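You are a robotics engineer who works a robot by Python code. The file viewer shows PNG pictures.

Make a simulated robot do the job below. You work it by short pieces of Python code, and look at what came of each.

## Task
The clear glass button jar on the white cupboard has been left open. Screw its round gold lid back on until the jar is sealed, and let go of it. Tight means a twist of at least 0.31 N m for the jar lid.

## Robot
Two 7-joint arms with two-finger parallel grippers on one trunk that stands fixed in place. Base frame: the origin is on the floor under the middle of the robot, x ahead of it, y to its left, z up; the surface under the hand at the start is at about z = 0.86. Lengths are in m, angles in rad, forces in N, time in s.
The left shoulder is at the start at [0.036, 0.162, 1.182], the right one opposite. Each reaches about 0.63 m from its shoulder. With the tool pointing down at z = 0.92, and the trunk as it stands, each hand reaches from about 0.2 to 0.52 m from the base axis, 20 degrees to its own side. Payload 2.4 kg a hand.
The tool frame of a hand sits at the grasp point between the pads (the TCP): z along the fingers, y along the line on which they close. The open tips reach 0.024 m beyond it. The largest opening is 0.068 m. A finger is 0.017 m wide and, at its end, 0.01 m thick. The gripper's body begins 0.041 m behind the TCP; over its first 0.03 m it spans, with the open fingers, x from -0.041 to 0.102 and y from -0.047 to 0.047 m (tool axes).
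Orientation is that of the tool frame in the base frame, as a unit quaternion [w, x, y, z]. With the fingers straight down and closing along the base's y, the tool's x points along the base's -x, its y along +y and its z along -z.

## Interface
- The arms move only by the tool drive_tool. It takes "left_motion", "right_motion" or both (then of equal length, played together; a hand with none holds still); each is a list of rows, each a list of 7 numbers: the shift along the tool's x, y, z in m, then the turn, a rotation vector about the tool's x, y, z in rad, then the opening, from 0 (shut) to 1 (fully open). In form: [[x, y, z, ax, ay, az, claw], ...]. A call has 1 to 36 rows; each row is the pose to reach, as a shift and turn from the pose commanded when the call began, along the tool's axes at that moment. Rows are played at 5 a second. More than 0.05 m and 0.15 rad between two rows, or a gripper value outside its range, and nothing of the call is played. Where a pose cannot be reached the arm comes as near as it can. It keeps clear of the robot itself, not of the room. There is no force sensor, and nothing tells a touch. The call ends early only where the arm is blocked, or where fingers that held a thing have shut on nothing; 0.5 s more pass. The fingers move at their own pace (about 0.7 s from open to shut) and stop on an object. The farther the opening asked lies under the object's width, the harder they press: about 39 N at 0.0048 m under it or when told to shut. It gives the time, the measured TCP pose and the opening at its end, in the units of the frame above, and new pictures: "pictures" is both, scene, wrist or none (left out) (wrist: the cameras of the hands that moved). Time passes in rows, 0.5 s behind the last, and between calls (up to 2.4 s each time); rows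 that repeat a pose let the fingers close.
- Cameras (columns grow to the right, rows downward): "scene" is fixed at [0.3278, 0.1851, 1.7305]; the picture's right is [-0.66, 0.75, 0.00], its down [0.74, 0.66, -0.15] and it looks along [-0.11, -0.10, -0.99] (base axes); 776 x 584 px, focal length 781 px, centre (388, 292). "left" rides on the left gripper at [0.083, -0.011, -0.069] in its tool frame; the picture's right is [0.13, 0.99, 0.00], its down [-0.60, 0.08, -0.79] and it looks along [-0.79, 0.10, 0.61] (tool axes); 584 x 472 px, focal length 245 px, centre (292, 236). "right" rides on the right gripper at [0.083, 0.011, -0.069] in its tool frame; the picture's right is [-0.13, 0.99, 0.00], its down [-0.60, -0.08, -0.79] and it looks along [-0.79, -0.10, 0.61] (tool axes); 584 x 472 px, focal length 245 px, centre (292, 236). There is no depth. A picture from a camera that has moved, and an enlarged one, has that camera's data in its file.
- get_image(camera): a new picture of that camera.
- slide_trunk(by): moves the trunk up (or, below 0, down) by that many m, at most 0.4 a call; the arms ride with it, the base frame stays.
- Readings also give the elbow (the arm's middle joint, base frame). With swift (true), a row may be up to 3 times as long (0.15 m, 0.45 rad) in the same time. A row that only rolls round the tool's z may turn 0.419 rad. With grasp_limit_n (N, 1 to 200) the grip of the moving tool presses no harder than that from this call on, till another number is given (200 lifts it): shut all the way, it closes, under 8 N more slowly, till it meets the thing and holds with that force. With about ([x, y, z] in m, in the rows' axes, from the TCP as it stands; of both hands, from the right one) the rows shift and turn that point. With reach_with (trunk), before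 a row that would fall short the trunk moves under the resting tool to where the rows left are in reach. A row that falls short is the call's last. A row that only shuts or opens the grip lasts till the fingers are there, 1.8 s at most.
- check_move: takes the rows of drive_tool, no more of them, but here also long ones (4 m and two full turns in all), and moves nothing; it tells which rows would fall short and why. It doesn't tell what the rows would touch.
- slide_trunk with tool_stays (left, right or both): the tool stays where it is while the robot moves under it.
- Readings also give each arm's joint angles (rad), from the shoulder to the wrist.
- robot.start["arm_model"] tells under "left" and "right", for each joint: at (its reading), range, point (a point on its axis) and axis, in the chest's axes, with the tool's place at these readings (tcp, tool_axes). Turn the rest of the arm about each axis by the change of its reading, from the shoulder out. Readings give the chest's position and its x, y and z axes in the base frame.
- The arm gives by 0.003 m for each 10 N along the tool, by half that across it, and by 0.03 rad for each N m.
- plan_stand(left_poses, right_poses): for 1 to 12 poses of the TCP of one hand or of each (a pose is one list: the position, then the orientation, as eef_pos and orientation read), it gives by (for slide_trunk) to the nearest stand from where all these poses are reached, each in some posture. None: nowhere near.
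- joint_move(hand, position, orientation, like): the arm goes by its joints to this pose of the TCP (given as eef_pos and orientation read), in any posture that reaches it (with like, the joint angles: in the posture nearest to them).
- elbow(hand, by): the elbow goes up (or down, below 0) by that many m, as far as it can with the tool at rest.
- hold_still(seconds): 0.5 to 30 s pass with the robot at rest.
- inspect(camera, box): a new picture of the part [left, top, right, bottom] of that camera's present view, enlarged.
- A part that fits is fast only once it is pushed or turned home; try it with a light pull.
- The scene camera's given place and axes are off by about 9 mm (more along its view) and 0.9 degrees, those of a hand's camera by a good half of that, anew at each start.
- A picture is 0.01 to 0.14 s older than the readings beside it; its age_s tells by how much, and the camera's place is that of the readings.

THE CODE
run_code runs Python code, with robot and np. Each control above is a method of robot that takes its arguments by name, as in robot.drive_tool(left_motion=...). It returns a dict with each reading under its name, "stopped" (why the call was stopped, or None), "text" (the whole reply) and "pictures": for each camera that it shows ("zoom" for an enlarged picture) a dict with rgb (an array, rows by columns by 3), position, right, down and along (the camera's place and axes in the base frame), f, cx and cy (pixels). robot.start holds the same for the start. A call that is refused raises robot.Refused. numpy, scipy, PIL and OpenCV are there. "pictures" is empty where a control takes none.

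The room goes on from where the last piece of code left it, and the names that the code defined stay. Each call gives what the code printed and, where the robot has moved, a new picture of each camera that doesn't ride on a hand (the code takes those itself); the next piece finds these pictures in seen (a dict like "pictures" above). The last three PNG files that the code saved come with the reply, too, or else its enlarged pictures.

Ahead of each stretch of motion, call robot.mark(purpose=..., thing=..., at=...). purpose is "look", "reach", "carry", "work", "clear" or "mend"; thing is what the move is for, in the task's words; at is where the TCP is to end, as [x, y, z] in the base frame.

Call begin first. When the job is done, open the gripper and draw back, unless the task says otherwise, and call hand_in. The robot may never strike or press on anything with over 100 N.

Request:
begin()

```text
The code runs in /workdir/runs/start0.
time: 0.0
left_eef_pos: [0.2562, 0.3336, 1.1062]
left_orientation: [0.0, 0.0, 1.0, 0.001]
left_finger_gap: 0.0681
left_joint angles: [0.384, 1.892, -0.145, 2.019, 1.923, -1.599, 0.382]
left_elbow: [0.0387, 0.3924, 1.2625]
right_eef_pos: [0.3223, 0.0549, 1.1101]
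right_orientation: [0.0, -0.001, 1.0, 0.001]
right_finger_gap: 0.0682
right_joint angles: [1.841, 0.106, -1.421, 1.543, -1.372, 1.74, -1.672]
right_elbow: [0.2728, -0.1634, 1.2343]
trunk travel left (down, up): [-0.396, 0.453]
chest position: [0.0202, 0.0028, 1.1835]
chest axes: [[0.9976, -0.0002, -0.0688], [0.0, 1.0, -0.0024], [0.0688, 0.0024, 0.9976]]
at 0 s; pictures: scene
```

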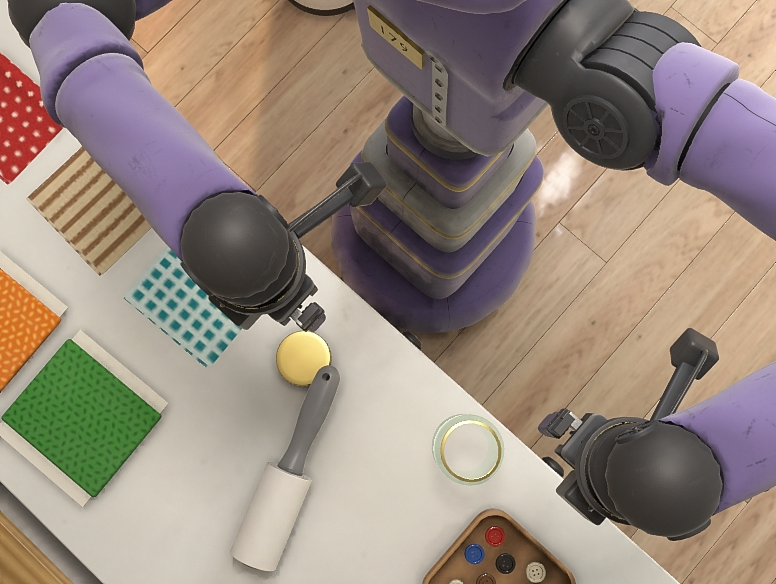

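```python
from PIL import Image
import json
print(robot.start.keys())
print(robot.start['text'])
print(robot.start['arm_model'])
def save(p,n): Image.fromarray(p['rgb']).save(n)
z=robot.inspect(camera='scene',box=[240,300,380,440])['pictures']['zoom'];save(z,'a.png');z_lid=z
print({k:v for k,v in z.items() if k!='rgb'},z['rgb'].shape)
L=robot.get_image(camera='left')['pictures']['left'];save(L,'b.png')
R=robot.get_image(camera='right')['pictures']['right'];save(R,'c.png')
L0=L;R0=R;S0=robot.start['pictures']['scene']
for p in (L,R,S0): print({k:v for k,v in p.items() if k!='rgb'})
```

```text
dict_keys(['stopped', 'text', 'time', 'left_eef_pos', 'left_orientation', 'left_finger_gap', 'left_joint angles', 'left_elbow', 'right_eef_pos', 'right_orientation', 'right_finger_gap', 'right_joint angles', 'right_elbow', 'trunk travel left (down, up)', 'chest position', 'chest axes', 'pictures', 'arm_model'])
time: 0.0
left_eef_pos: [0.2562, 0.3336, 1.1062]
left_orientation: [0.0, 0.0, 1.0, 0.001]
left_finger_gap: 0.0681
left_joint angles: [0.384, 1.892, -0.145, 2.019, 1.923, -1.599, 0.382]
left_elbow: [0.0387, 0.3924, 1.2625]
right_eef_pos: [0.3223, 0.0549, 1.1101]
right_orientation: [0.0, -0.001, 1.0, 0.001]
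right_finger_gap: 0.0682
right_joint angles: [1.841, 0.106, -1.421, 1.543, -1.372, 1.74, -1.672]
right_elbow: [0.2728, -0.1634, 1.2343]
trunk travel left (down, up): [-0.396, 0.453]
chest position: [0.0202, 0.0028, 1.1835]
chest axes: [[0.9976, -0.0002, -0.0688], [0.0, 1.0, -0.0024], [0.0688, 0.0024, 0.9976]]
{'left': {'at': [0.3831, 1.89264, -0.14573, 2.01987, 1.92353, -1.59802, 0.38223], 'range': [[-1.15192, 2.96706], [-0.40143, 2.56563], [-2.56563, 2.56563], [0.03491, 2.51327], [-2.86234, 2.86234], [-2.00713, 2.00713], [-3.00197, 3.00197]], 'point': [[0.0153, 0.0983, 0.0003], [0.0153, 0.1594, 0.0005], [0.0067, 0.2275, 0.0217], [0.012, 0.3874, 0.0775], [0.0855, 0.3841, 0.0939], [0.2243, 0.3284, 0.1079], [0.2283, 0.3287, 0.0531]], 'axis': [[0.0002, -1.0, -0.0024], [0.926, -0.0007, 0.3775], [0.1196, -0.9479, -0.2952], [0.2198, 0.3152, -0.9232], [-0.9241, 0.3706, -0.0935], [-0.3693, -0.9288, -0.0308], [-0.073, -0.0041, 0.9973]], 'slides': [False, False, False, False, False, False, False], 'tcp': [0.2364, 0.3291, -0.0576], 'tool_axes': [[-0.9973, -0.0026, -0.073], [-0.0029, 1.0, 0.0039], [0.073, 0.0041, -0.9973]]}, 'right': {'at': [1.84062, 0.10594, -1.42122, 1.54357, -1.37148, 1.74027, -1.6715], 'range': [[-1.15192, 2.96706], [-0.40143, 2.56563], [-2.56563, 2.56563], [0.03491, 2.51327], [-2.86234, 2.86234], [-2.00713, 2.00713], [-3.00197, 3.00197]], 'point': [[0.0153, -0.1039, -0.0001], [0.0153, -0.1651, -0.0003], [0.084, -0.1727, 0.019], [0.2459, -0.1647, 0.0685], [0.277, -0.099, 0.0883], [0.29, 0.0481, 0.1155], [0.2939, 0.0485, 0.0606]], 'axis': [[0.0002, -1.0, -0.0024], [0.2705, 0.0023, -0.9627], [0.9574, -0.1062, 0.2687], [-0.2826, -0.1505, 0.9474], [0.0863, 0.9796, 0.1813], [-0.9924, 0.1005, -0.0711], [0.0721, 0.0061, -0.9974]], 'slides': [False, False, False, False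, False, False, False], 'tcp': [0.3019, 0.0491, -0.0501], 'tool_axes': [[-0.9974, 0.0, -0.0721], [-0.0005, 1.0, 0.006], [0.0721, 0.0061, -0.9974]]}}
{'position': array([0.3278, 0.1851, 1.7305]), 'right': array([-0.6644,  0.7474,  0.    ]), 'down': array([ 0.7386,  0.6565, -0.1531]), 'along': array([-0.1144, -0.1017, -0.9882]), 'f': 3258.9, 'cx': 713.4, 'cy': -33.4, 'age_s': 0.108} (584, 776, 3)
{'position': array([0.1731, 0.3225, 1.1754]), 'right': array([-0.1304,  0.9915, -0.0011]), 'down': array([0.6039, 0.0803, 0.793 ]), 'along': array([ 0.7863,  0.1027, -0.6093]), 'f': 245.2, 'cx': 292.0, 'cy': 236.0, 'age_s': 0.124}
{'position': array([0.2395, 0.0635, 1.1801]), 'right': array([0.1307, 0.9914, 0.0011]), 'down': array([ 0.6046, -0.0806,  0.7925]), 'along': array([ 0.7858, -0.1029, -0.6099]), 'f': 245.2, 'cx': 292.0, 'cy': 236.0, 'age_s': 0.122}
{'position': array([0.3278, 0.1851, 1.7305]), 'right': array([-0.6644,  0.7474,  0.    ]), 'down': array([ 0.7386,  0.6565, -0.1531]), 'along': array([-0.1144, -0.1017, -0.9882]), 'f': 781.2, 'cx': 388.0, 'cy': 292.0, 'age_s': 0.108}
at 0 s; pictures: a.png, b.png, c.png
```

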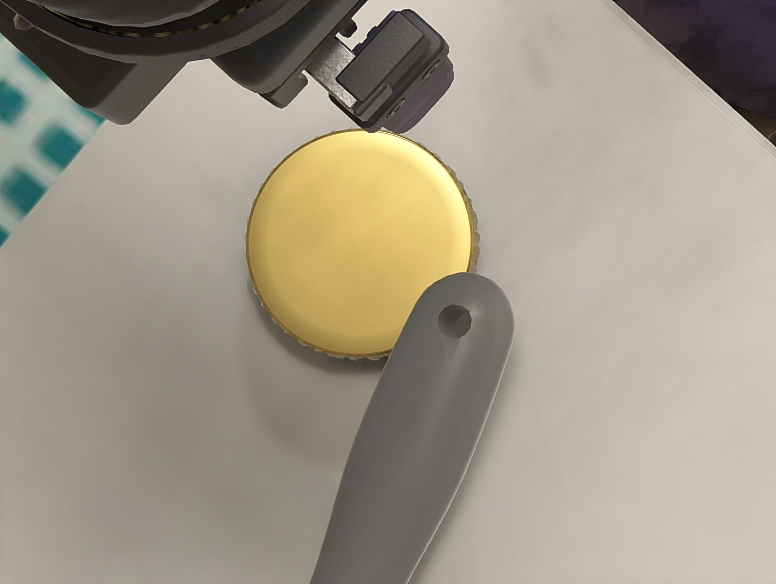

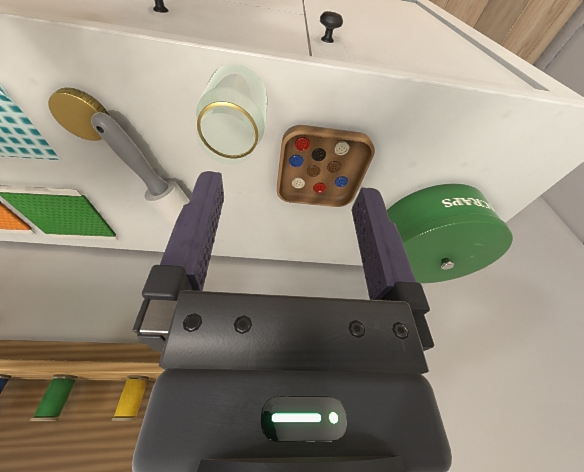

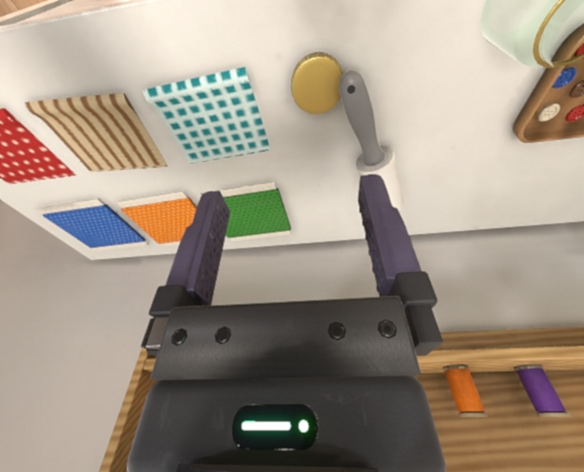

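```python
zl=robot.inspect(camera='left',box=[35,70,205,220])['pictures']['zoom'];save(zl,'a.png')
zr=robot.inspect(camera='right',box=[270,35,420,185])['pictures']['zoom'];save(zr,'b.png')
zj=robot.inspect(camera='left',box=[175,50,295,170])['pictures']['zoom'];save(zj,'c.png')
for p in (zl,zr,zj): print({k:v for k,v in p.items() if k!='rgb'},p['rgb'].shape)
```

```text
{'position': array([0.1731, 0.3225, 1.1754]), 'right': array([-0.1304,  0.9915, -0.0011]), 'down': array([0.6039, 0.0803, 0.793 ]), 'along': array([ 0.7863,  0.1027, -0.6093]), 'f': 771.4, 'cx': 833.2, 'cy': 522.3, 'age_s': 0.124} (472, 584, 3)
{'position': array([0.2395, 0.0635, 1.1801]), 'right': array([0.1307, 0.9914, 0.0011]), 'down': array([ 0.6046, -0.0806,  0.7925]), 'along': array([ 0.7858, -0.1029, -0.6099]), 'f': 771.4, 'cx': 125.2, 'cy': 632.5, 'age_s': 0.122} (472, 584, 3)
{'position': array([0.1731, 0.3225, 1.1754]), 'right': array([-0.1304,  0.9915, -0.0011]), 'down': array([0.6039, 0.0803, 0.793 ]), 'along': array([ 0.7863,  0.1027, -0.6093]), 'f': 964.3, 'cx': 516.2, 'cy': 731.6, 'age_s': 0.124} (472, 584, 3)
at 0 s; pictures: a.png, b.png, c.png
```

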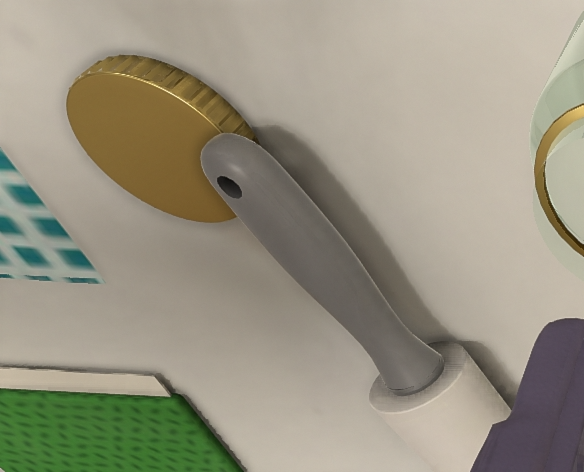

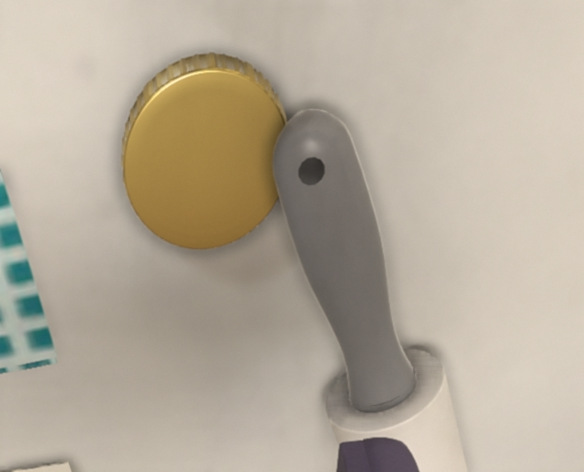

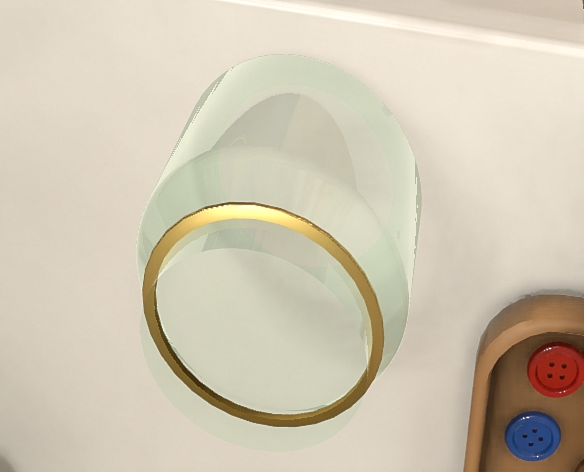

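```python
sj=robot.inspect(camera='scene',box=[408,400,538,498])['pictures']['zoom'];save(sj,'a.png')
sr=robot.inspect(camera='scene',box=[160,320,440,584])['pictures']['zoom'];save(sr,'b.png')
zl2=robot.inspect(camera='left',box=[40,75,138,155])['pictures']['zoom'];save(zl2,'c.png')
for p in (sj,sr,zl2): print({k:v for k,v in p.items() if k!='rgb'},p['rgb'].shape)
```

```text
{'position': array([0.3278, 0.1851, 1.7305]), 'right': array([-0.6644,  0.7474,  0.    ]), 'down': array([ 0.7386,  0.6565, -0.1531]), 'along': array([-0.1144, -0.1017, -0.9882]), 'f': 4655.5, 'cx': -118.5, 'cy': -643.6, 'age_s': 0.108} (584, 776, 3)
{'position': array([0.3278, 0.1851, 1.7305]), 'right': array([-0.6644,  0.7474,  0.    ]), 'down': array([ 0.7386,  0.6565, -0.1531]), 'along': array([-0.1144, -0.1017, -0.9882]), 'f': 1728.2, 'cx': 582.7, 'cy': -61.9, 'age_s': 0.108} (584, 776, 3)
{'position': array([0.1731, 0.3225, 1.1754]), 'right': array([-0.1304,  0.9915, -0.0011]), 'down': array([0.6039, 0.0803, 0.793 ]), 'along': array([ 0.7863,  0.1027, -0.6093]), 'f': 1446.4, 'cx': 1489.7, 'cy': 949.9, 'age_s': 0.124} (472, 584, 3)
at 0 s; pictures: a.png, b.png, c.png
```

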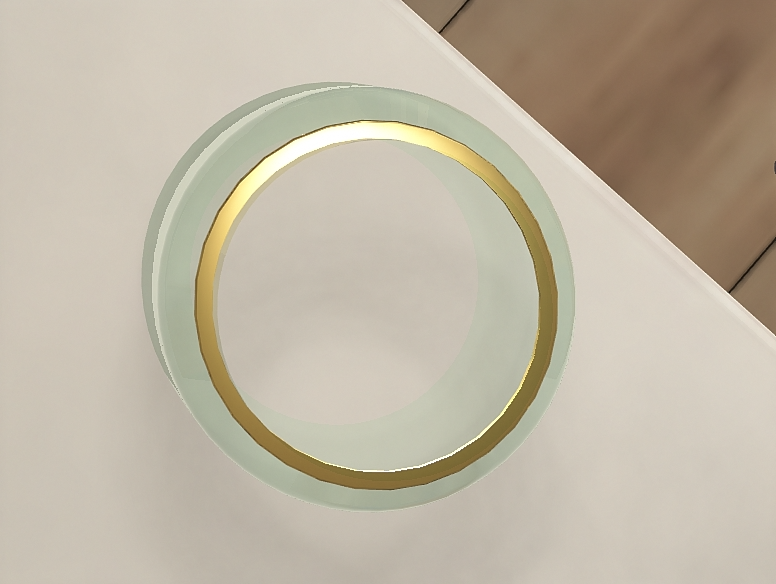

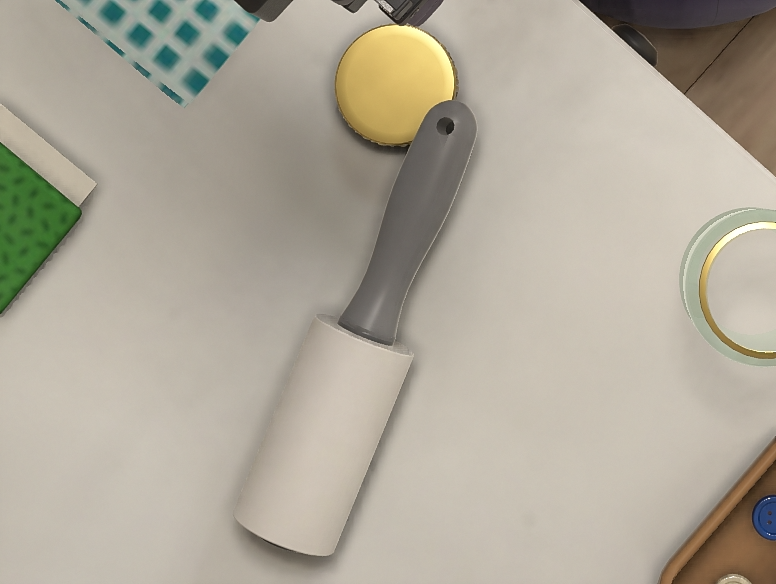

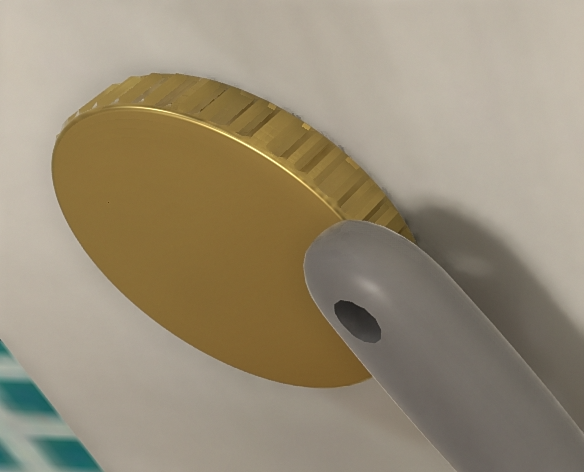

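```python
from scipy.optimize import least_squares
from scipy.spatial.transform import Rotation as Rot
import cv2
def ray(p,u,v):
    d=p['along']+p['right']*(u-p['cx'])/p['f']+p['down']*(v-p['cy'])/p['f'];return d/np.linalg.norm(d)
def onz(p,u,v,z):
    d=ray(p,u,v);return p['position']+d*(z-p['position'][2])/d[2]
def proj(p,X):
    X=np.atleast_2d(X)-p['position'];a=X@p['along']
    return np.c_[p['cx']+p['f']*(X@p['right'])/a,p['cy']+p['f']*(X@p['down'])/a]
def tri(obs):
    A=np.zeros((3,3));b=np.zeros(3)
    for p,u,v in obs:
        d=ray(p,u,v);M=np.eye(3)-np.outer(d,d);A+=M;b+=M@p['position']
    X=np.linalg.solve(A,b)
    return X.round(4),[round(float(np.linalg.norm(np.cross(X-p['position'],ray(p,u,v)))),4) for p,u,v in obs]
def circ(p,pts,z):
    P=np.array([onz(p,u,v,z)[:2] for u,v in pts])
    r=least_squares(lambda c:np.linalg.norm(P-c[:2],axis=1)-c[2],[*P.mean(0),0.03])
    return r.x.round(4),np.abs(r.fun).max().round(4)
lid_s=[(247,243),(260,188),(305,145),(355,129),(420,148),(460,190),(472,240),(270,308),(320,346),(365,354)]
lid_l=[(52,165),(66,124),(125,107),(200,122),(280,163),(330,205),(70,225),(130,297),(220,358),(320,387),(360,382)]
lid_r=[(124,160),(135,115),(170,80),(210,69),(250,81),(280,115),(140,215),(200,248),(250,232)]
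ring_s=[(195,305),(376,120),(557,305),(378,490),(248,175),(505,176),(250,437),(505,435)]
ring_l=[(143,290),(160,240),(235,202),(310,221),(365,275),(384,340),(360,400),(285,427),(215,405),(163,350)]
for zz in (0.86,0.87,0.88,0.89):
    print(zz,circ(z_lid,lid_s,zz),circ(zl2,lid_l,zz),circ(zr,lid_r,zz))
for zz in (0.92,0.94,0.96,0.97,0.98,0.99,1.0):
    print(zz,circ(sj,ring_s,zz),circ(zj,ring_l,zz))
print('hole',tri([(z_lid,454,321),(zl2,357,321),(zr,311,171)]),tri([(zl2,357,321),(zr,311,171)]))
print('red button',tri([(S0,495,536),(L0,302.5,144)]),'blue',tri([(S0,474,553),(L0,296,160.5),(R0,564,77)]))
print('cloth corner',tri([(S0,207,367),(L0,58,159),(R0,269,151)]))
```

```text
0.86 (array([0.3451, 0.0741, 0.0299]), np.float64(0.0004)) (array([0.3679, 0.0679, 0.0311]), np.float64(0.0004)) (array([0.367 , 0.0778, 0.0312]), np.float64(0.0007))
0.87 (array([0.3449, 0.0753, 0.0295]), np.float64(0.0004)) (array([0.3618, 0.0759, 0.0301]), np.float64(0.0004)) (array([0.363 , 0.0774, 0.0302]), np.float64(0.0007))
0.88 (array([0.3447, 0.0766, 0.0292]), np.float64(0.0004)) (array([0.3556, 0.084 , 0.0291]), np.float64(0.0004)) (array([0.359 , 0.0769, 0.0292]), np.float64(0.0007))
0.89 (array([0.3445, 0.0779, 0.0288]), np.float64(0.0004)) (array([0.3494, 0.0921, 0.0281]), np.float64(0.0004)) (array([0.355 , 0.0765, 0.0282]), np.float64(0.0007))
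0.92 (array([0.3003, 0.2736, 0.0309]), np.float64(0.0003)) (array([0.3262, 0.2717, 0.033 ]), np.float64(0.0007))
0.94 (array([0.3009, 0.2714, 0.0302]), np.float64(0.0003)) (array([0.3142, 0.2757, 0.0304]), np.float64(0.0006))
0.96 (array([0.3016, 0.2693, 0.0294]), np.float64(0.0003)) (array([0.3022, 0.2797, 0.0278]), np.float64(0.0006))
0.97 (array([0.3019, 0.2682, 0.029 ]), np.float64(0.0003)) (array([0.2962, 0.2817, 0.0265]), np.float64(0.0006))
0.98 (array([0.3023, 0.2671, 0.0286]), np.float64(0.0003)) (array([0.2903, 0.2837, 0.0252]), np.float64(0.0005))
0.99 (array([0.3026, 0.266 , 0.0283]), np.float64(0.0003)) (array([0.2843, 0.2856, 0.0239]), np.float64(0.0005))
1.0 (array([0.303 , 0.2649, 0.0279]), np.float64(0.0003)) (array([0.2783, 0.2876, 0.0226]), np.float64(0.0005))
hole (array([0.351 , 0.1131, 0.9017]), [0.008, 0.0057, 0.0057]) (array([0.3596, 0.1121, 0.8925]), [0.0007, 0.0007])
red button (array([0.3488, 0.3559, 0.8866]), [0.0032, 0.0032]) blue (array([0.3816, 0.3512, 0.8756]), [0.0054, 0.0045, 0.005])
cloth corner (array([0.429 , 0.0071, 0.8722]), [0.0074, 0.0061, 0.0059])
at 0 s; pictures: none, as the robot has not moved
```

```python
bot_s=[(141,280),(160,195),(230,115),(330,82),(150,340),(172,385)]
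sh_s=[(575,300),(520,155),(380,87),(367,511),(500,465),(230,455),(182,398)]
for zz in (0.86,0.865,0.87): print('bot',zz,circ(sj,bot_s,zz))
for zz in (0.91,0.92,0.93): print('sh',zz,circ(sj,sh_s,zz))
def enh(p,n,s=1.5):
    a=p['rgb'].astype(float);m=np.median(a.reshape(-1,3),0);a=np.clip((a-m)*3+140,0,255).astype(np.uint8)
    Image.fromarray(a).resize((int(a.shape[1]*s),int(a.shape[0]*s)),Image.LANCZOS).save(n)
enh(zj,'a.png',2)
zjr=robot.inspect(camera='right',box=[464,0,584,97])['pictures']['zoom'];enh(zjr,'b.png',2)
for n,(u,v),zz in [('tip',(455,101),0.885),('neck',(367,335),0.885),('end',(285,543),0.885),('e1',(235,520),0.885),('e2',(334,555),0.885)]:
    print(n,onz(sr,u,v,zz).round(4))
print('edge',onz(S0,330,273,0.86),onz(S0,680,584,0.86),onz(L0,100,32,0.86),onz(L0,400,76,0.86))
```

```text
bot 0.86 (array([0.2998, 0.2722, 0.036 ]), np.float64(0.0002))
bot 0.865 (array([0.2999, 0.2717, 0.0358]), np.float64(0.0002))
bot 0.87 (array([0.3001, 0.2712, 0.0356]), np.float64(0.0002))
sh 0.91 (array([0.3001, 0.2727, 0.0361]), np.float64(0.0003))
sh 0.92 (array([0.3004, 0.2716, 0.0357]), np.float64(0.0003))
sh 0.93 (array([0.3008, 0.2706, 0.0352]), np.float64(0.0003))
tip [0.3314 0.105  0.885 ]
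neck [0.4419 0.1486 0.885 ]
end [0.5377 0.1846 0.885 ]
e1 [0.5457 0.1599 0.885 ]
e2 [0.5263 0.2054 0.885 ]
edge [0.25437765 0.03198945 0.86      ] [0.25563606 0.53736738 0.86      ] [0.26909293 0.13834105 0.86      ] [0.26677723 0.45876604 0.86      ]
at 0 s; pictures: a.png, b.png
```

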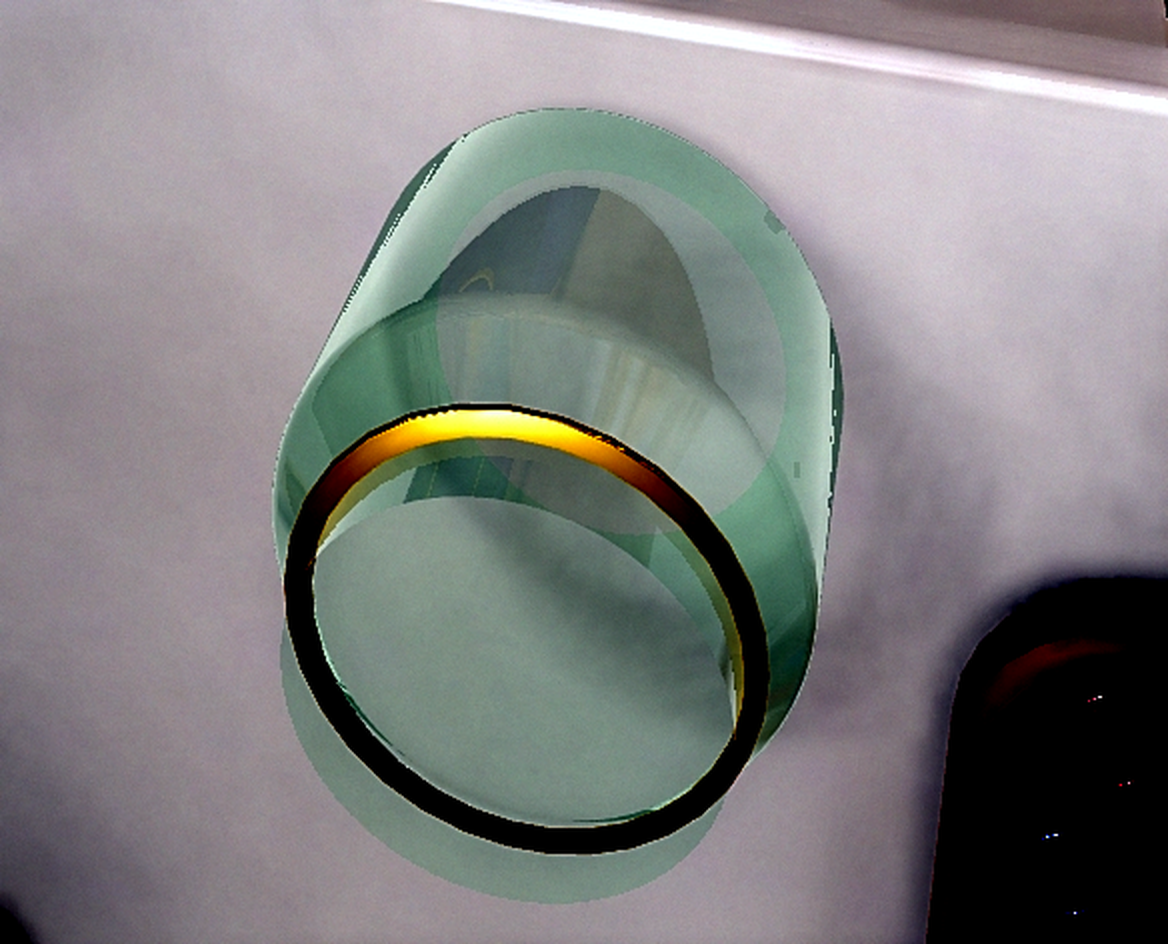

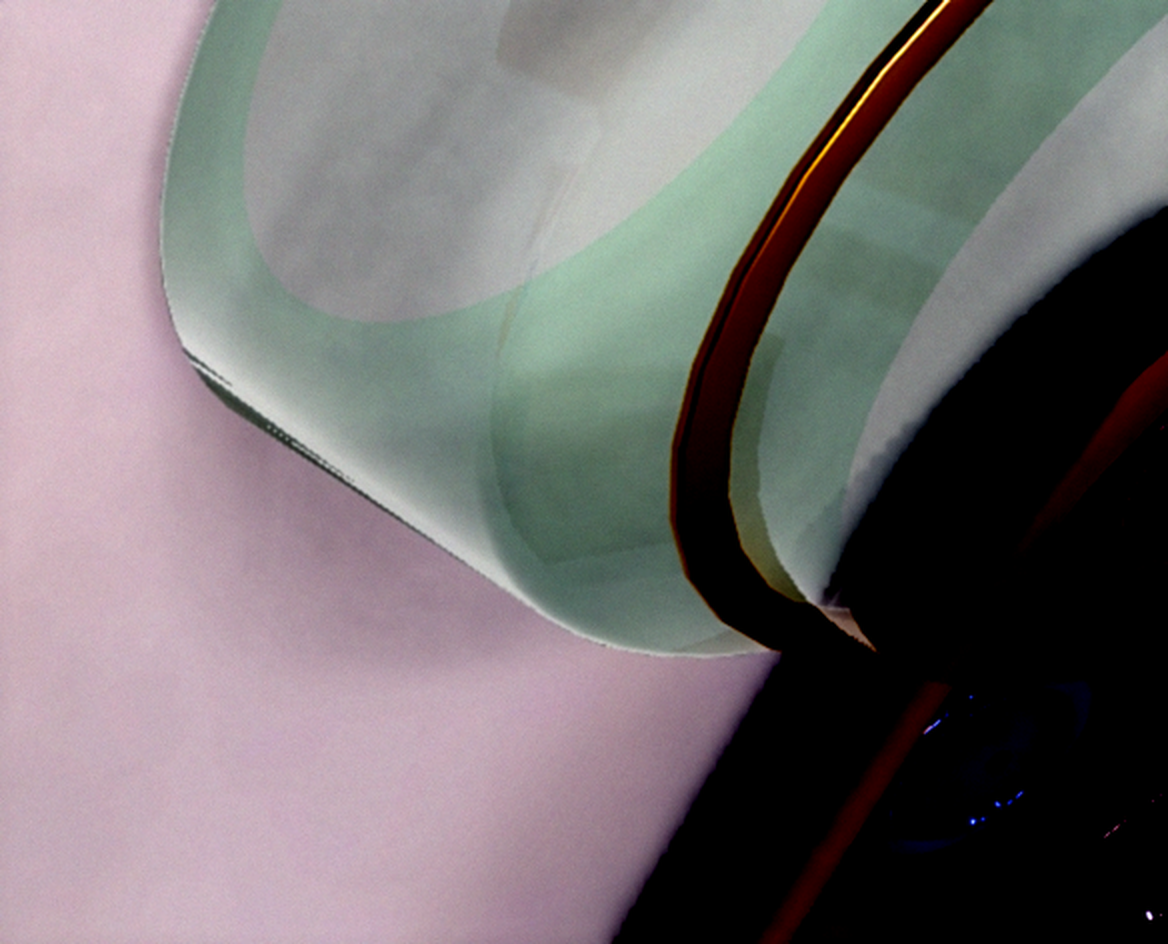

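```python
import time
def mosaic(cam,n=4):
    W,H=(776,584) if cam=='scene' else (584,472)
    out=np.zeros((H*n,W*n,3),np.uint8);base=None
    for j in range(n):
        for i in range(n):
            z=robot.inspect(camera=cam,box=[i*W//n,j*H//n,(i+1)*W//n,(j+1)*H//n])['pictures']['zoom']
            if base is None: base=dict(z)
            assert abs(z['cx']+i*W-base['cx'])<0.6 and abs(z['cy']+j*H-base['cy'])<0.6,(z['cx'],z['cy'],z['f'])
            out[j*H:(j+1)*H,i*W:(i+1)*W]=z['rgb']
    base['rgb']=out;base['cam']=cam;return base
t=time.time()
MS0=mosaic('scene');ML0=mosaic('left');MR0=mosaic('right');print(time.time()-t)
def crop(p,box,n,s=1,grid=None,pts=None):
    im=Image.fromarray(p['rgb']).crop(box);im=im.resize((int(im.width*s),int(im.height*s)),Image.LANCZOS)
    if pts is not None:
        from PIL import ImageDraw
        d=ImageDraw.Draw(im)
        for u,v in pts:
            x,y=(u-box[0])*s,(v-box[1])*s;d.ellipse([x-1.2,y-1.2,x+1.2,y+1.2],fill=(255,0,0))
    im.save(n)
crop(ML0,(0,100,1700,1300),'a.png');crop(MR0,(500,0,2336,1300),'b.png');crop(MS0,(0,900,2400,2336),'c.png',0.75)
print({k:v for k,v in ML0.items() if k!='rgb'})
```

```text
29.422877311706543
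{'position': array([0.1731, 0.3225, 1.1754]), 'right': array([-0.1304,  0.9915, -0.0011]), 'down': array([0.6039, 0.0803, 0.793 ]), 'along': array([ 0.7863,  0.1027, -0.6093]), 'f': 980.6, 'cx': 1168.0, 'cy': 944.0, 'age_s': 0.124, 'cam': 'left'}
at 0 s; pictures: a.png, b.png, c.png
```

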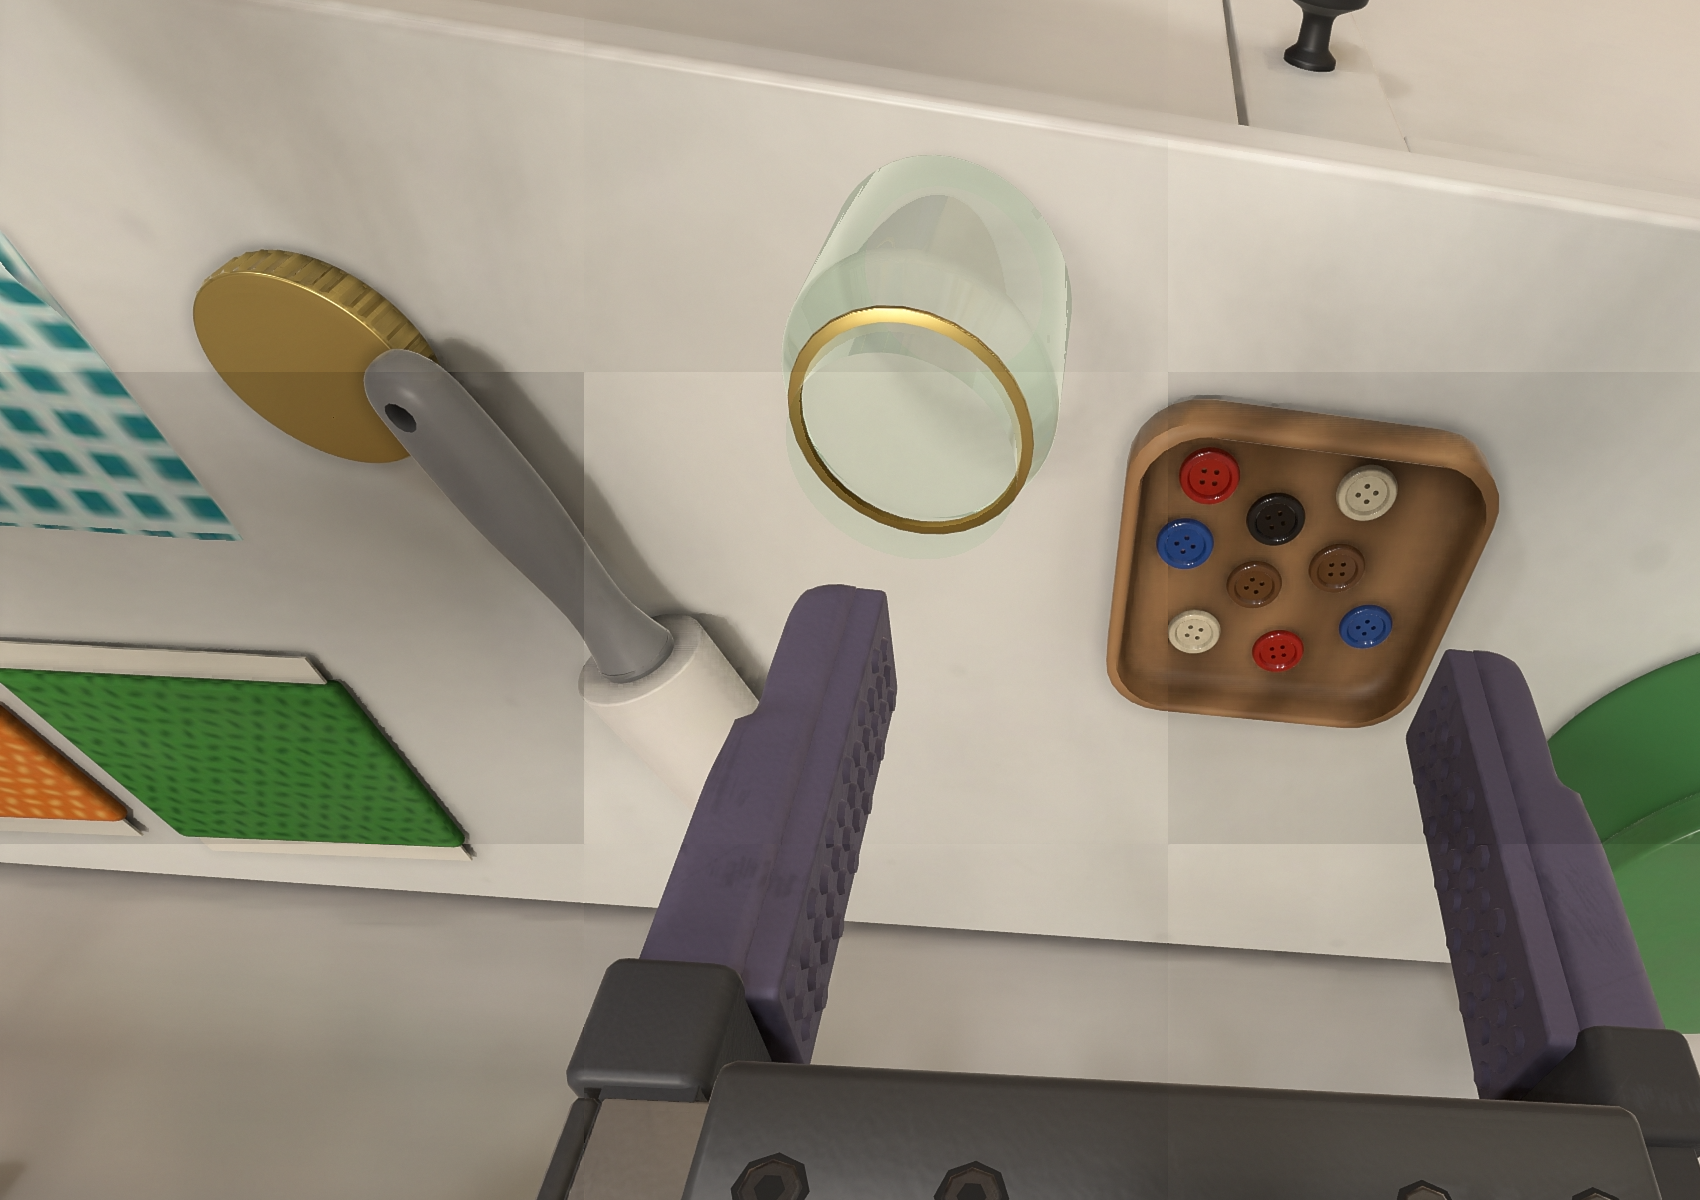

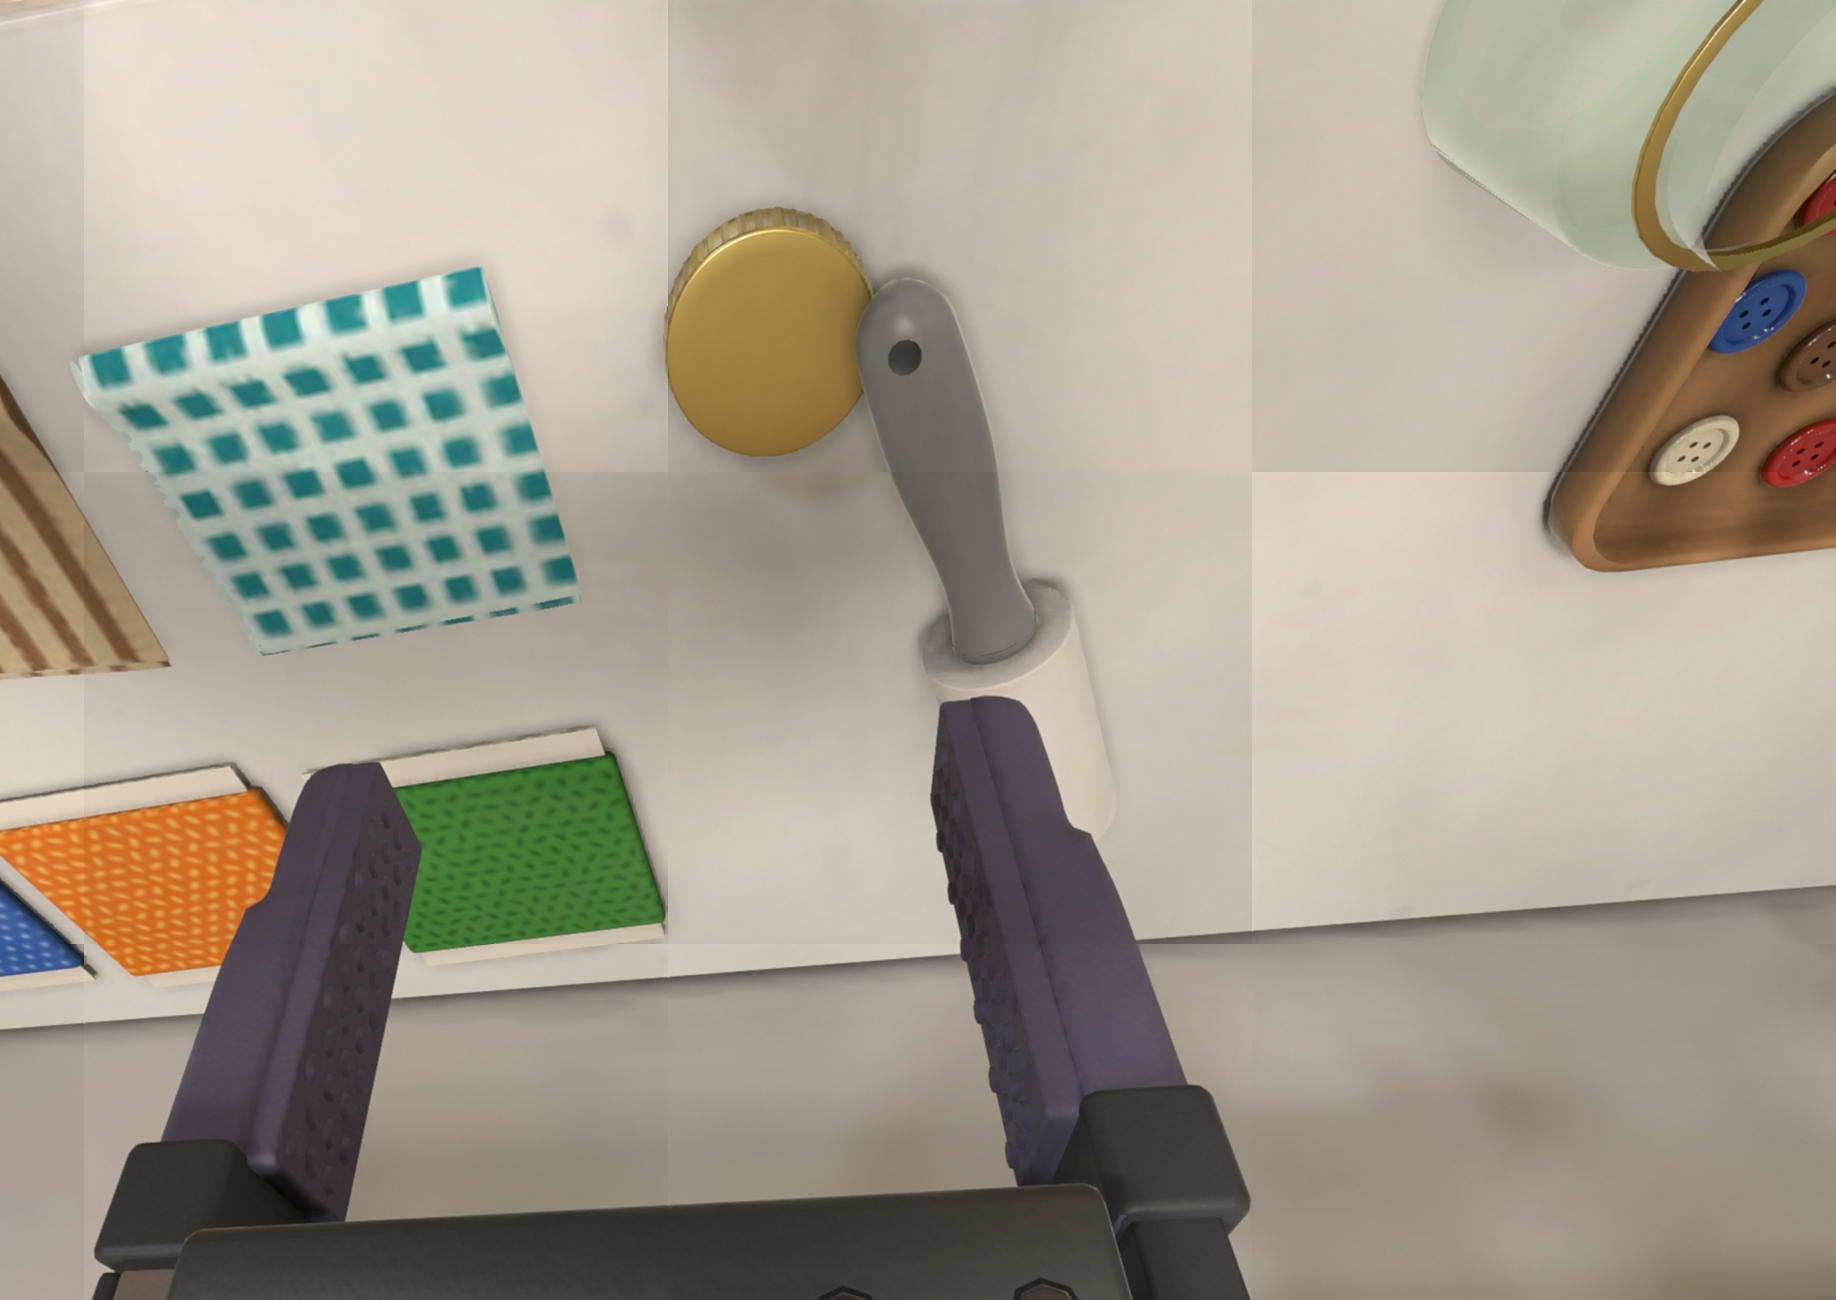

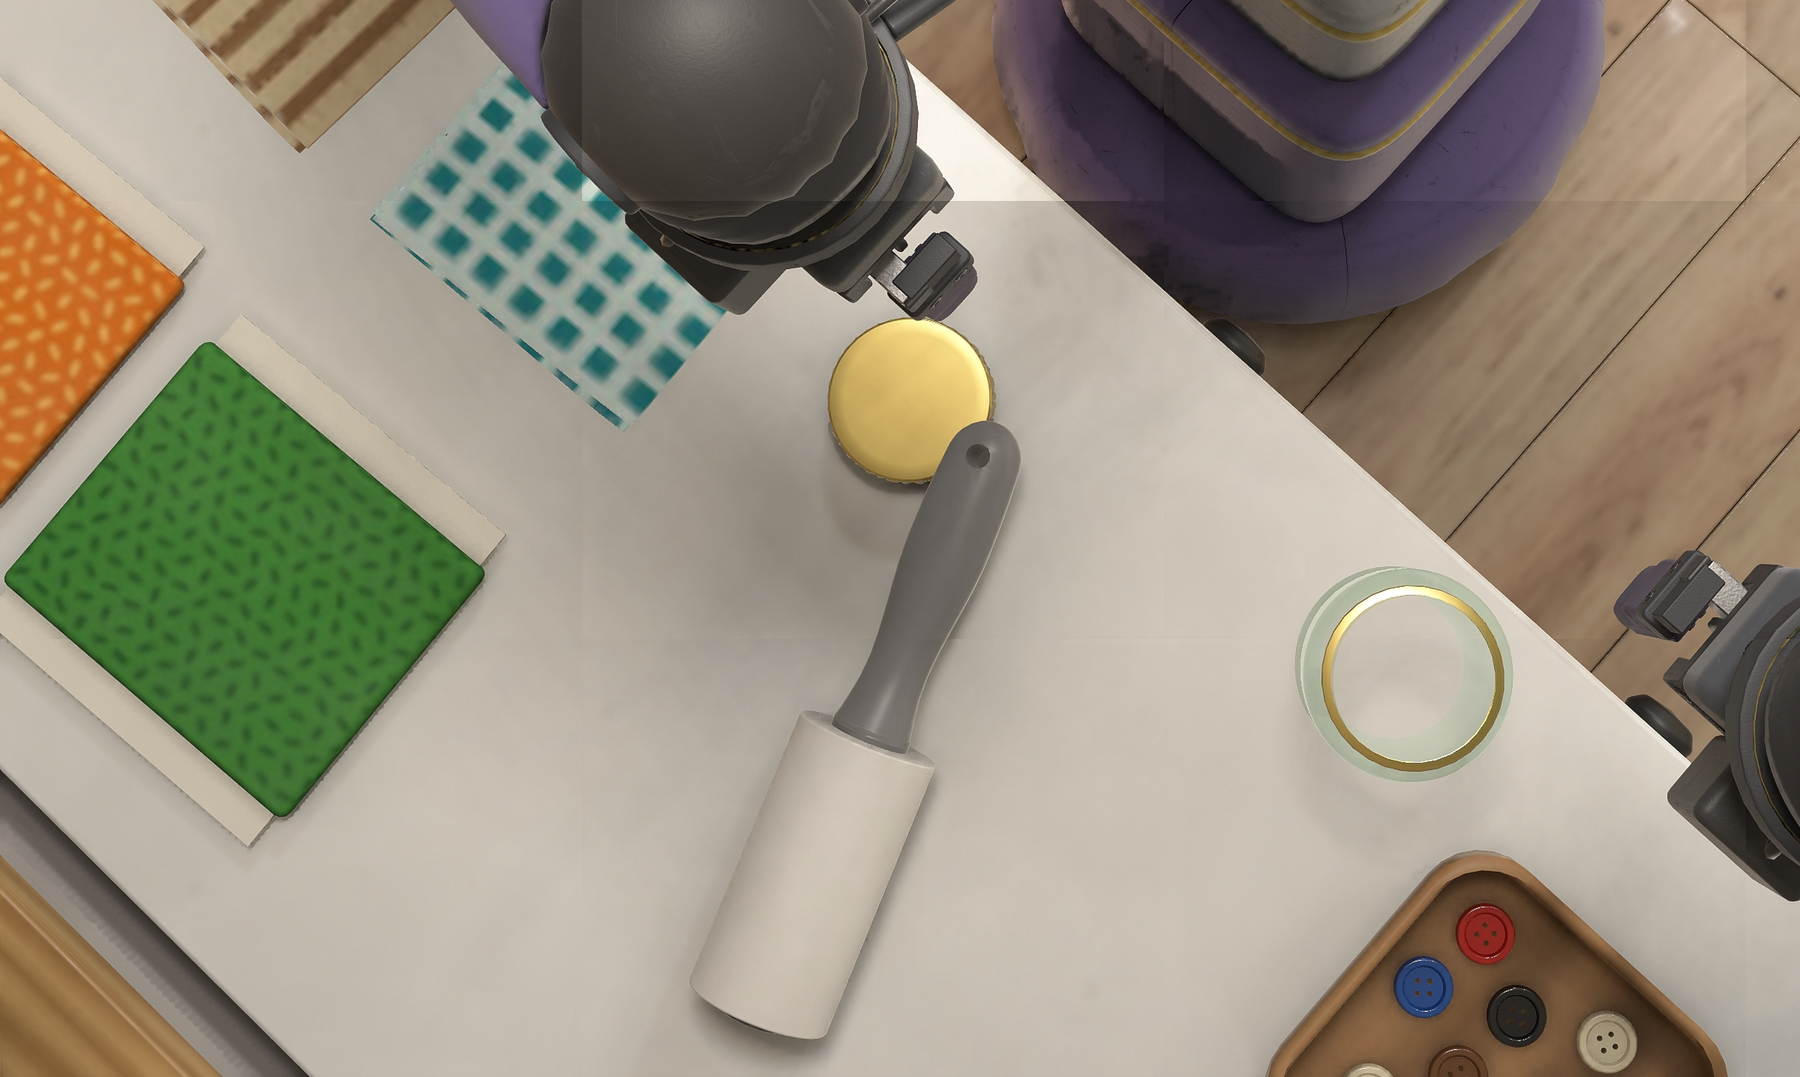

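```python
def q2R(q): return Rot.from_quat([q[1],q[2],q[3],q[0]]).as_matrix()
def R2q(R):
    q=Rot.from_matrix(R).as_quat();return [q[3],q[0],q[1],q[2]]
st=robot.start
def tagp(p,cam,rd):
    p['cam']=cam
    if cam!='scene': p['tp']=np.array(rd[cam+'_eef_pos']);p['tR']=q2R(rd[cam+'_orientation'])
    return p
for p in (ML0,zl,zl2,zj,L0): tagp(p,'left',st)
for p in (MR0,zr,zjr,R0): tagp(p,'right',st)
for p in (MS0,z_lid,sj,sr,S0): tagp(p,'scene',st)
CAL={c:np.zeros(6) for c in ('scene','left','right')}
def cor(p,cal=None):
    c=(cal or CAL)[p['cam']];M=np.c_[p['right'],p['down'],p['along']]
    M2=M@Rot.from_rotvec(c[3:]).as_matrix()
    q=dict(p);q['position']=p['position']+M@c[:3];q['right'],q['down'],q['along']=M2.T;return q
OBS=[]
def add(p,d,off=(0,0),s=1):
    for k,(u,v) in d.items(): OBS.append((k,p,u/s+off[0],v/s+off[1]))
add(ML0,dict(red1=(1210,477),blue1=(1184.5,545),black=(1276,520),white1=(1367,494),white2=(1194,633),red2=(1278,652),hole=(400,418),cl1=(239,540),gb1=(311,657),gb2=(470,856)),(0,100))
add(MR0,dict(blue1=(1756,313),white2=(1695,452),red2=(1806,454),hole=(904.5,357),cl1=(581,601),cl2=(261,656),gb1=(597,729),gb2=(665,938),ob=(232,766),sc=(171,666)),(500,0))
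add(MS0,dict(red1=(1485.5,934),blue1=(1423.5,987),black=(1516,1016),white1=(1607.5,1042),hole=(978,456),cl1=(626,431),cl2=(370,218),gb1=(505,537),gb2=(249,846),ob=(204,248),sc=(303,153)),(0,900),0.75)
FING=[(ML0,1,-1,885,691),(ML0,-1,-1,897,790),(ML0,1,1,1450,750),(ML0,-1,1,1406,838),(MR0,1,-1,878,763),(MR0,-1,-1,921,850),(MR0,1,1,1442,703),(MR0,-1,1,1431,797)]
ring_r=[(u/2,v/2) for u,v in [(920,0),(805,150),(735,270),(695,360),(670,490),(682,570),(720,622)]]
CIRC=[('lid',z_lid,lid_s),('lid',zl2,lid_l),('lid',zr,lid_r),('ring',sj,ring_s),('ring',zj,ring_l),('ring',zjr,ring_r)]
C0={'lid':[0.361,0.077,0.874,0.03],'ring':[0.314,0.276,0.942,0.03]}
def BA(verbose=True):
    global CAL,PT,CF
    names=sorted({o[0] for o in OBS if sum(x[0]==o[0] for x in OBS)>1});cn=sorted({c[0] for c in CIRC})
    X0=[tri([(cor(p),u,v) for k,p,u,v in OBS if k==n])[0] for n in names]
    x0=np.r_[CAL['scene'],CAL['left'],CAL['right'],0.0075,0.024,0.034,np.ravel(X0),np.ravel([C0[c] for c in cn])]
    def un(x):
        cal={'scene':x[:6],'left':x[6:12],'right':x[12:18]};n=21+3*len(names)
        return cal,x[18:21],dict(zip(names,x[21:n].reshape(-1,3))),dict(zip(cn,x[n:].reshape(-1,4)))
    def res(x):
        cal,fg,P,C=un(x);r=[];cache={}
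        def cc(p):
            if id(p) not in cache: cache[id(p)]=cor(p,cal)
            return cache[id(p)]
        for k,p,u,v in OBS:
            if k in P:
                s=(0.0015 if p['cam']!='scene' else 0.0006)*p['f']
                r+=list((proj(cc(p),P[k])[0]-[u,v])/s)
        for p,sx,sy,u,v in FING:
            X=p['tp']+p['tR']@np.array([sx*fg[0],sy*fg[2],fg[1]]);r+=list((proj(cc(p),X)[0]-[u,v])/4)
        for k,p,pts in CIRC:
            c=C[k];r+=[(np.linalg.norm(onz(cc(p),u,v,c[2])[:2]-c[:2])-c[3])/0.0006 for u,v in pts]
        r+=list(cal['scene']/[.006,.006,.012,.01,.01,.01])
        for h in('left','right'): r+=list(cal[h]/[.003,.003,.005,.006,.006,.006])
        r+=list((fg-[0.0075,0.024,0.034])/[.002,.0007,.0005])
        return np.array(r)
    s=least_squares(res,x0,loss='soft_l1',x_scale=0.001)
    CAL,fg,PT,CF=un(s.x);sd=np.sqrt(np.diag(np.linalg.inv(s.jac.T@s.jac)))
    if verbose:
        print('cost',s.cost,len(s.fun),'max',np.abs(s.fun).max(),'fg',fg.round(4))
        for k in CAL: print(k,CAL[k].round(4))
        for k in PT: print(k,PT[k].round(4))
        for k in CF: print(k,CF[k].round(4),un(sd)[3][k].round(4))
    return s
np.set_printoptions(suppress=True,linewidth=160)
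s=BA();print(s.fun.round(1))
```

```text
cost 12.13890019935532 154 max 1.398211834035605 fg [0.0078 0.0239 0.0341]
scene [-0.0032  0.006  -0.0051 -0.0073 -0.0035 -0.0026]
left [ 0.0002 -0.0008 -0.0008 -0.0005  0.0024 -0.0007]
right [ 0.0042 -0.0031 -0.0004  0.0008 -0.0081  0.0023]
black [0.3764 0.3895 0.864 ]
blue1 [0.3907 0.358  0.8652]
cl1 [0.4378 0.0076 0.8617]
cl2 [ 0.4449 -0.1196  0.8604]
gb1 [0.4965 0.0019 0.8617]
gb2 [0.6371 0.0097 0.8626]
hole [0.357  0.1144 0.8943]
ob [ 0.4945 -0.1571  0.8624]
red1 [0.3622 0.3628 0.8646]
red2 [0.438  0.4042 0.8639]
sc [ 0.444  -0.1558  0.8611]
white1 [0.3615 0.4193 0.8645]
white2 [0.4318 0.3679 0.8649]
lid [0.3588 0.0797 0.8735 0.0296] [0.0018 0.0011 0.0024 0.0002]
ring [0.3135 0.2761 0.9395 0.0304] [0.0016 0.0007 0.002  0.0002]
[-0.  -0.   0.2  0.2 -0.1 -0.   0.2  0.  -0.  -0.1 -0.  -0.1  0.  -0.1  0.4 -0.1 -0.7 -0.3  0.9  1.2 -0.1  0.   0.   0.   0.   0.1  0.1  0.1  0.3  0.4 -0.
  0.   0.3 -0.2 -0.3 -0.3 -0.8  0.   0.1  0.   0.   0.   0.1 -0.2  0.1  0.1 -0.2 -0.1 -0.1 -0.1 -0.1 -1.   0.   0.  -0.1  0.8 -0.  -0.5  0.2  0.7 -0.  -0.1
  0.2 -0.1  0.  -0.3 -0.4  0.3  0.3  0.1  0.  -0.1 -0.  -0.2 -0.1 -0.3  0.2  0.6  0.1  0.6 -0.3  0.1 -0.7  0.   0.2 -0.7 -0.5  0.2  0.2  0.7 -0.2 -0.3  0.2
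 -0.   0.1 -0.4 -0.4  0.6  1.  -0.1  1.2  0.6 -0.  -0.7 -0.4 -1.1 -0.2  1.  -0.   0.2 -0.3 -0.1 -0.4  0.2  0.2 -0.6  0.4  0.1  0.4  0.4 -0.3 -0.2  0.4  0.5
 -0.1 -1.2  0.2 -0.2 -0.4 -0.1 -0.1  0.3  0.4 -0.5  1.  -0.4 -0.7 -0.3 -0.3  0.1 -0.3 -0.2 -0.1  0.4 -0.1  1.4 -1.  -0.1  0.1 -1.4  0.4  0.2 -0.2  0.2]
at 0 s; pictures: none, as the robot has not moved
```

```python
cS,cL,cR=cor(MS0),cor(ML0),cor(MR0)
sS=lambda u,v:(u/0.75,v/0.75+900)
sL=lambda u,v:(u,v+100)
sR=lambda u,v:(u+500,v)
# roller cylinder: near face circle & silhouettes
face=[(cL,sL(*p)) for p in [(579,685),(590,702),(620,704),(660,688),(690,660),(701,630),(690,616),(585,666)]]+[(cR,sR(*p)) for p in [(923,655),(935,680),(970,689),(1020,676),(1060,642),(1073,608),(1055,587),(932,628)]]+[(cS,sS(*p)) for p in [(802,715),(934,768),(860,752),(830,737),(900,765)]]
sil=[(cS,sS(*p)) for p in [(800,720),(692,982),(933,772),(829,1028)]]+[(cR,sR(*p)) for p in [(1076,620),(1116,795)]]+[(cL,sL(*p)) for p in [(704,628),(758,700)]]
def rr(x):
    c=x[:3];a=np.array([np.cos(x[3])*np.cos(x[4]),np.sin(x[3])*np.cos(x[4]),np.sin(x[4])]);r=[]
    e1=np.cross(a,[0,0,1]);e1/=np.linalg.norm(e1);e2=np.cross(a,e1);th=np.linspace(0,2*np.pi,3000)
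    C=c+x[5]*(np.outer(np.cos(th),e1)+np.outer(np.sin(th),e2))
    for p,(u,v) in face:
        r.append(np.linalg.norm(np.cross(C-p['position'],ray(p,u,v)),axis=1).min())
    for p,(u,v) in sil:
        n=np.cross(a,ray(p,u,v));n/=np.linalg.norm(n);r.append(abs(n@(c-p['position']))-x[5])
    return np.array(r)*1000
s=least_squares(rr,[0.455,0.152,0.885,0.36,0,0.025],x_scale=[.001,.001,.001,.01,.01,.001]);print(s.x.round(4),s.fun.round(1));ROL=s.x
for n,uv in dict(tip=(995,422),w1=(940,468),w2=(1014,490),m1=(903,555),m2=(978,585),n1=(872,660),n2=(924,682),end=(755,1025)).items(): print(n,onz(cS,*sS(*uv),0.885).round(4))
print('bot',circ(cor(sj),bot_s,0.868),'sh',circ(cor(sj),sh_s,0.915))
print('edge',onz(cor(S0),330,273,0.86),onz(cor(S0),680,584,0.86))
def ring(c,z,r,n=90):
    th=np.linspace(0,2*np.pi,n);return np.c_[c[0]+r*np.cos(th),c[1]+r*np.sin(th),np.full(n,z)]
J=CF['ring'];Ld=CF['lid']
M=np.vstack([ring(J,J[2],J[3]),ring(J,0.916,0.0355),ring(J,0.866,0.0355),ring(Ld,Ld[2],Ld[3]),ring(Ld,0.86,0.0305)])
crop(ML0,(150,220,1120,700),'a.png',1.8,pts=proj(cL,M));crop(MR0,(1100,0,2336,500),'b.png',1.5,pts=proj(cR,M))
```

```text
[ 0.4574  0.1522  0.8827  0.3508 -0.0269  0.0254] [ 0.5  0.5  0.2  0.1  0.3  0.2  0.4  0.   0.   0.   0.4  0.8  1.2  0.5  0.6  0.4  0.2  0.2  1.   0.6  0.7 -0.3 -0.   0.2 -0.2  0.5  0.5  0.1 -0.8]
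tip [0.3442 0.11   0.885 ]
w1 [0.3696 0.1064 0.885 ]
w2 [0.3576 0.1316 0.885 ]
m1 [0.4012 0.1175 0.885 ]
m2 [0.3911 0.1447 0.885 ]
n1 [0.4358 0.1344 0.885 ]
n2 [0.4291 0.1534 0.885 ]
end [0.5546 0.189  0.885 ]
bot (array([0.3132, 0.2761, 0.0359]), np.float64(0.0002)) sh (array([0.3131, 0.2768, 0.0361]), np.float64(0.0003))
edge [0.26820488 0.03556287 0.86      ] [0.26777616 0.54331575 0.86      ]
at 0 s; pictures: a.png, b.png
```

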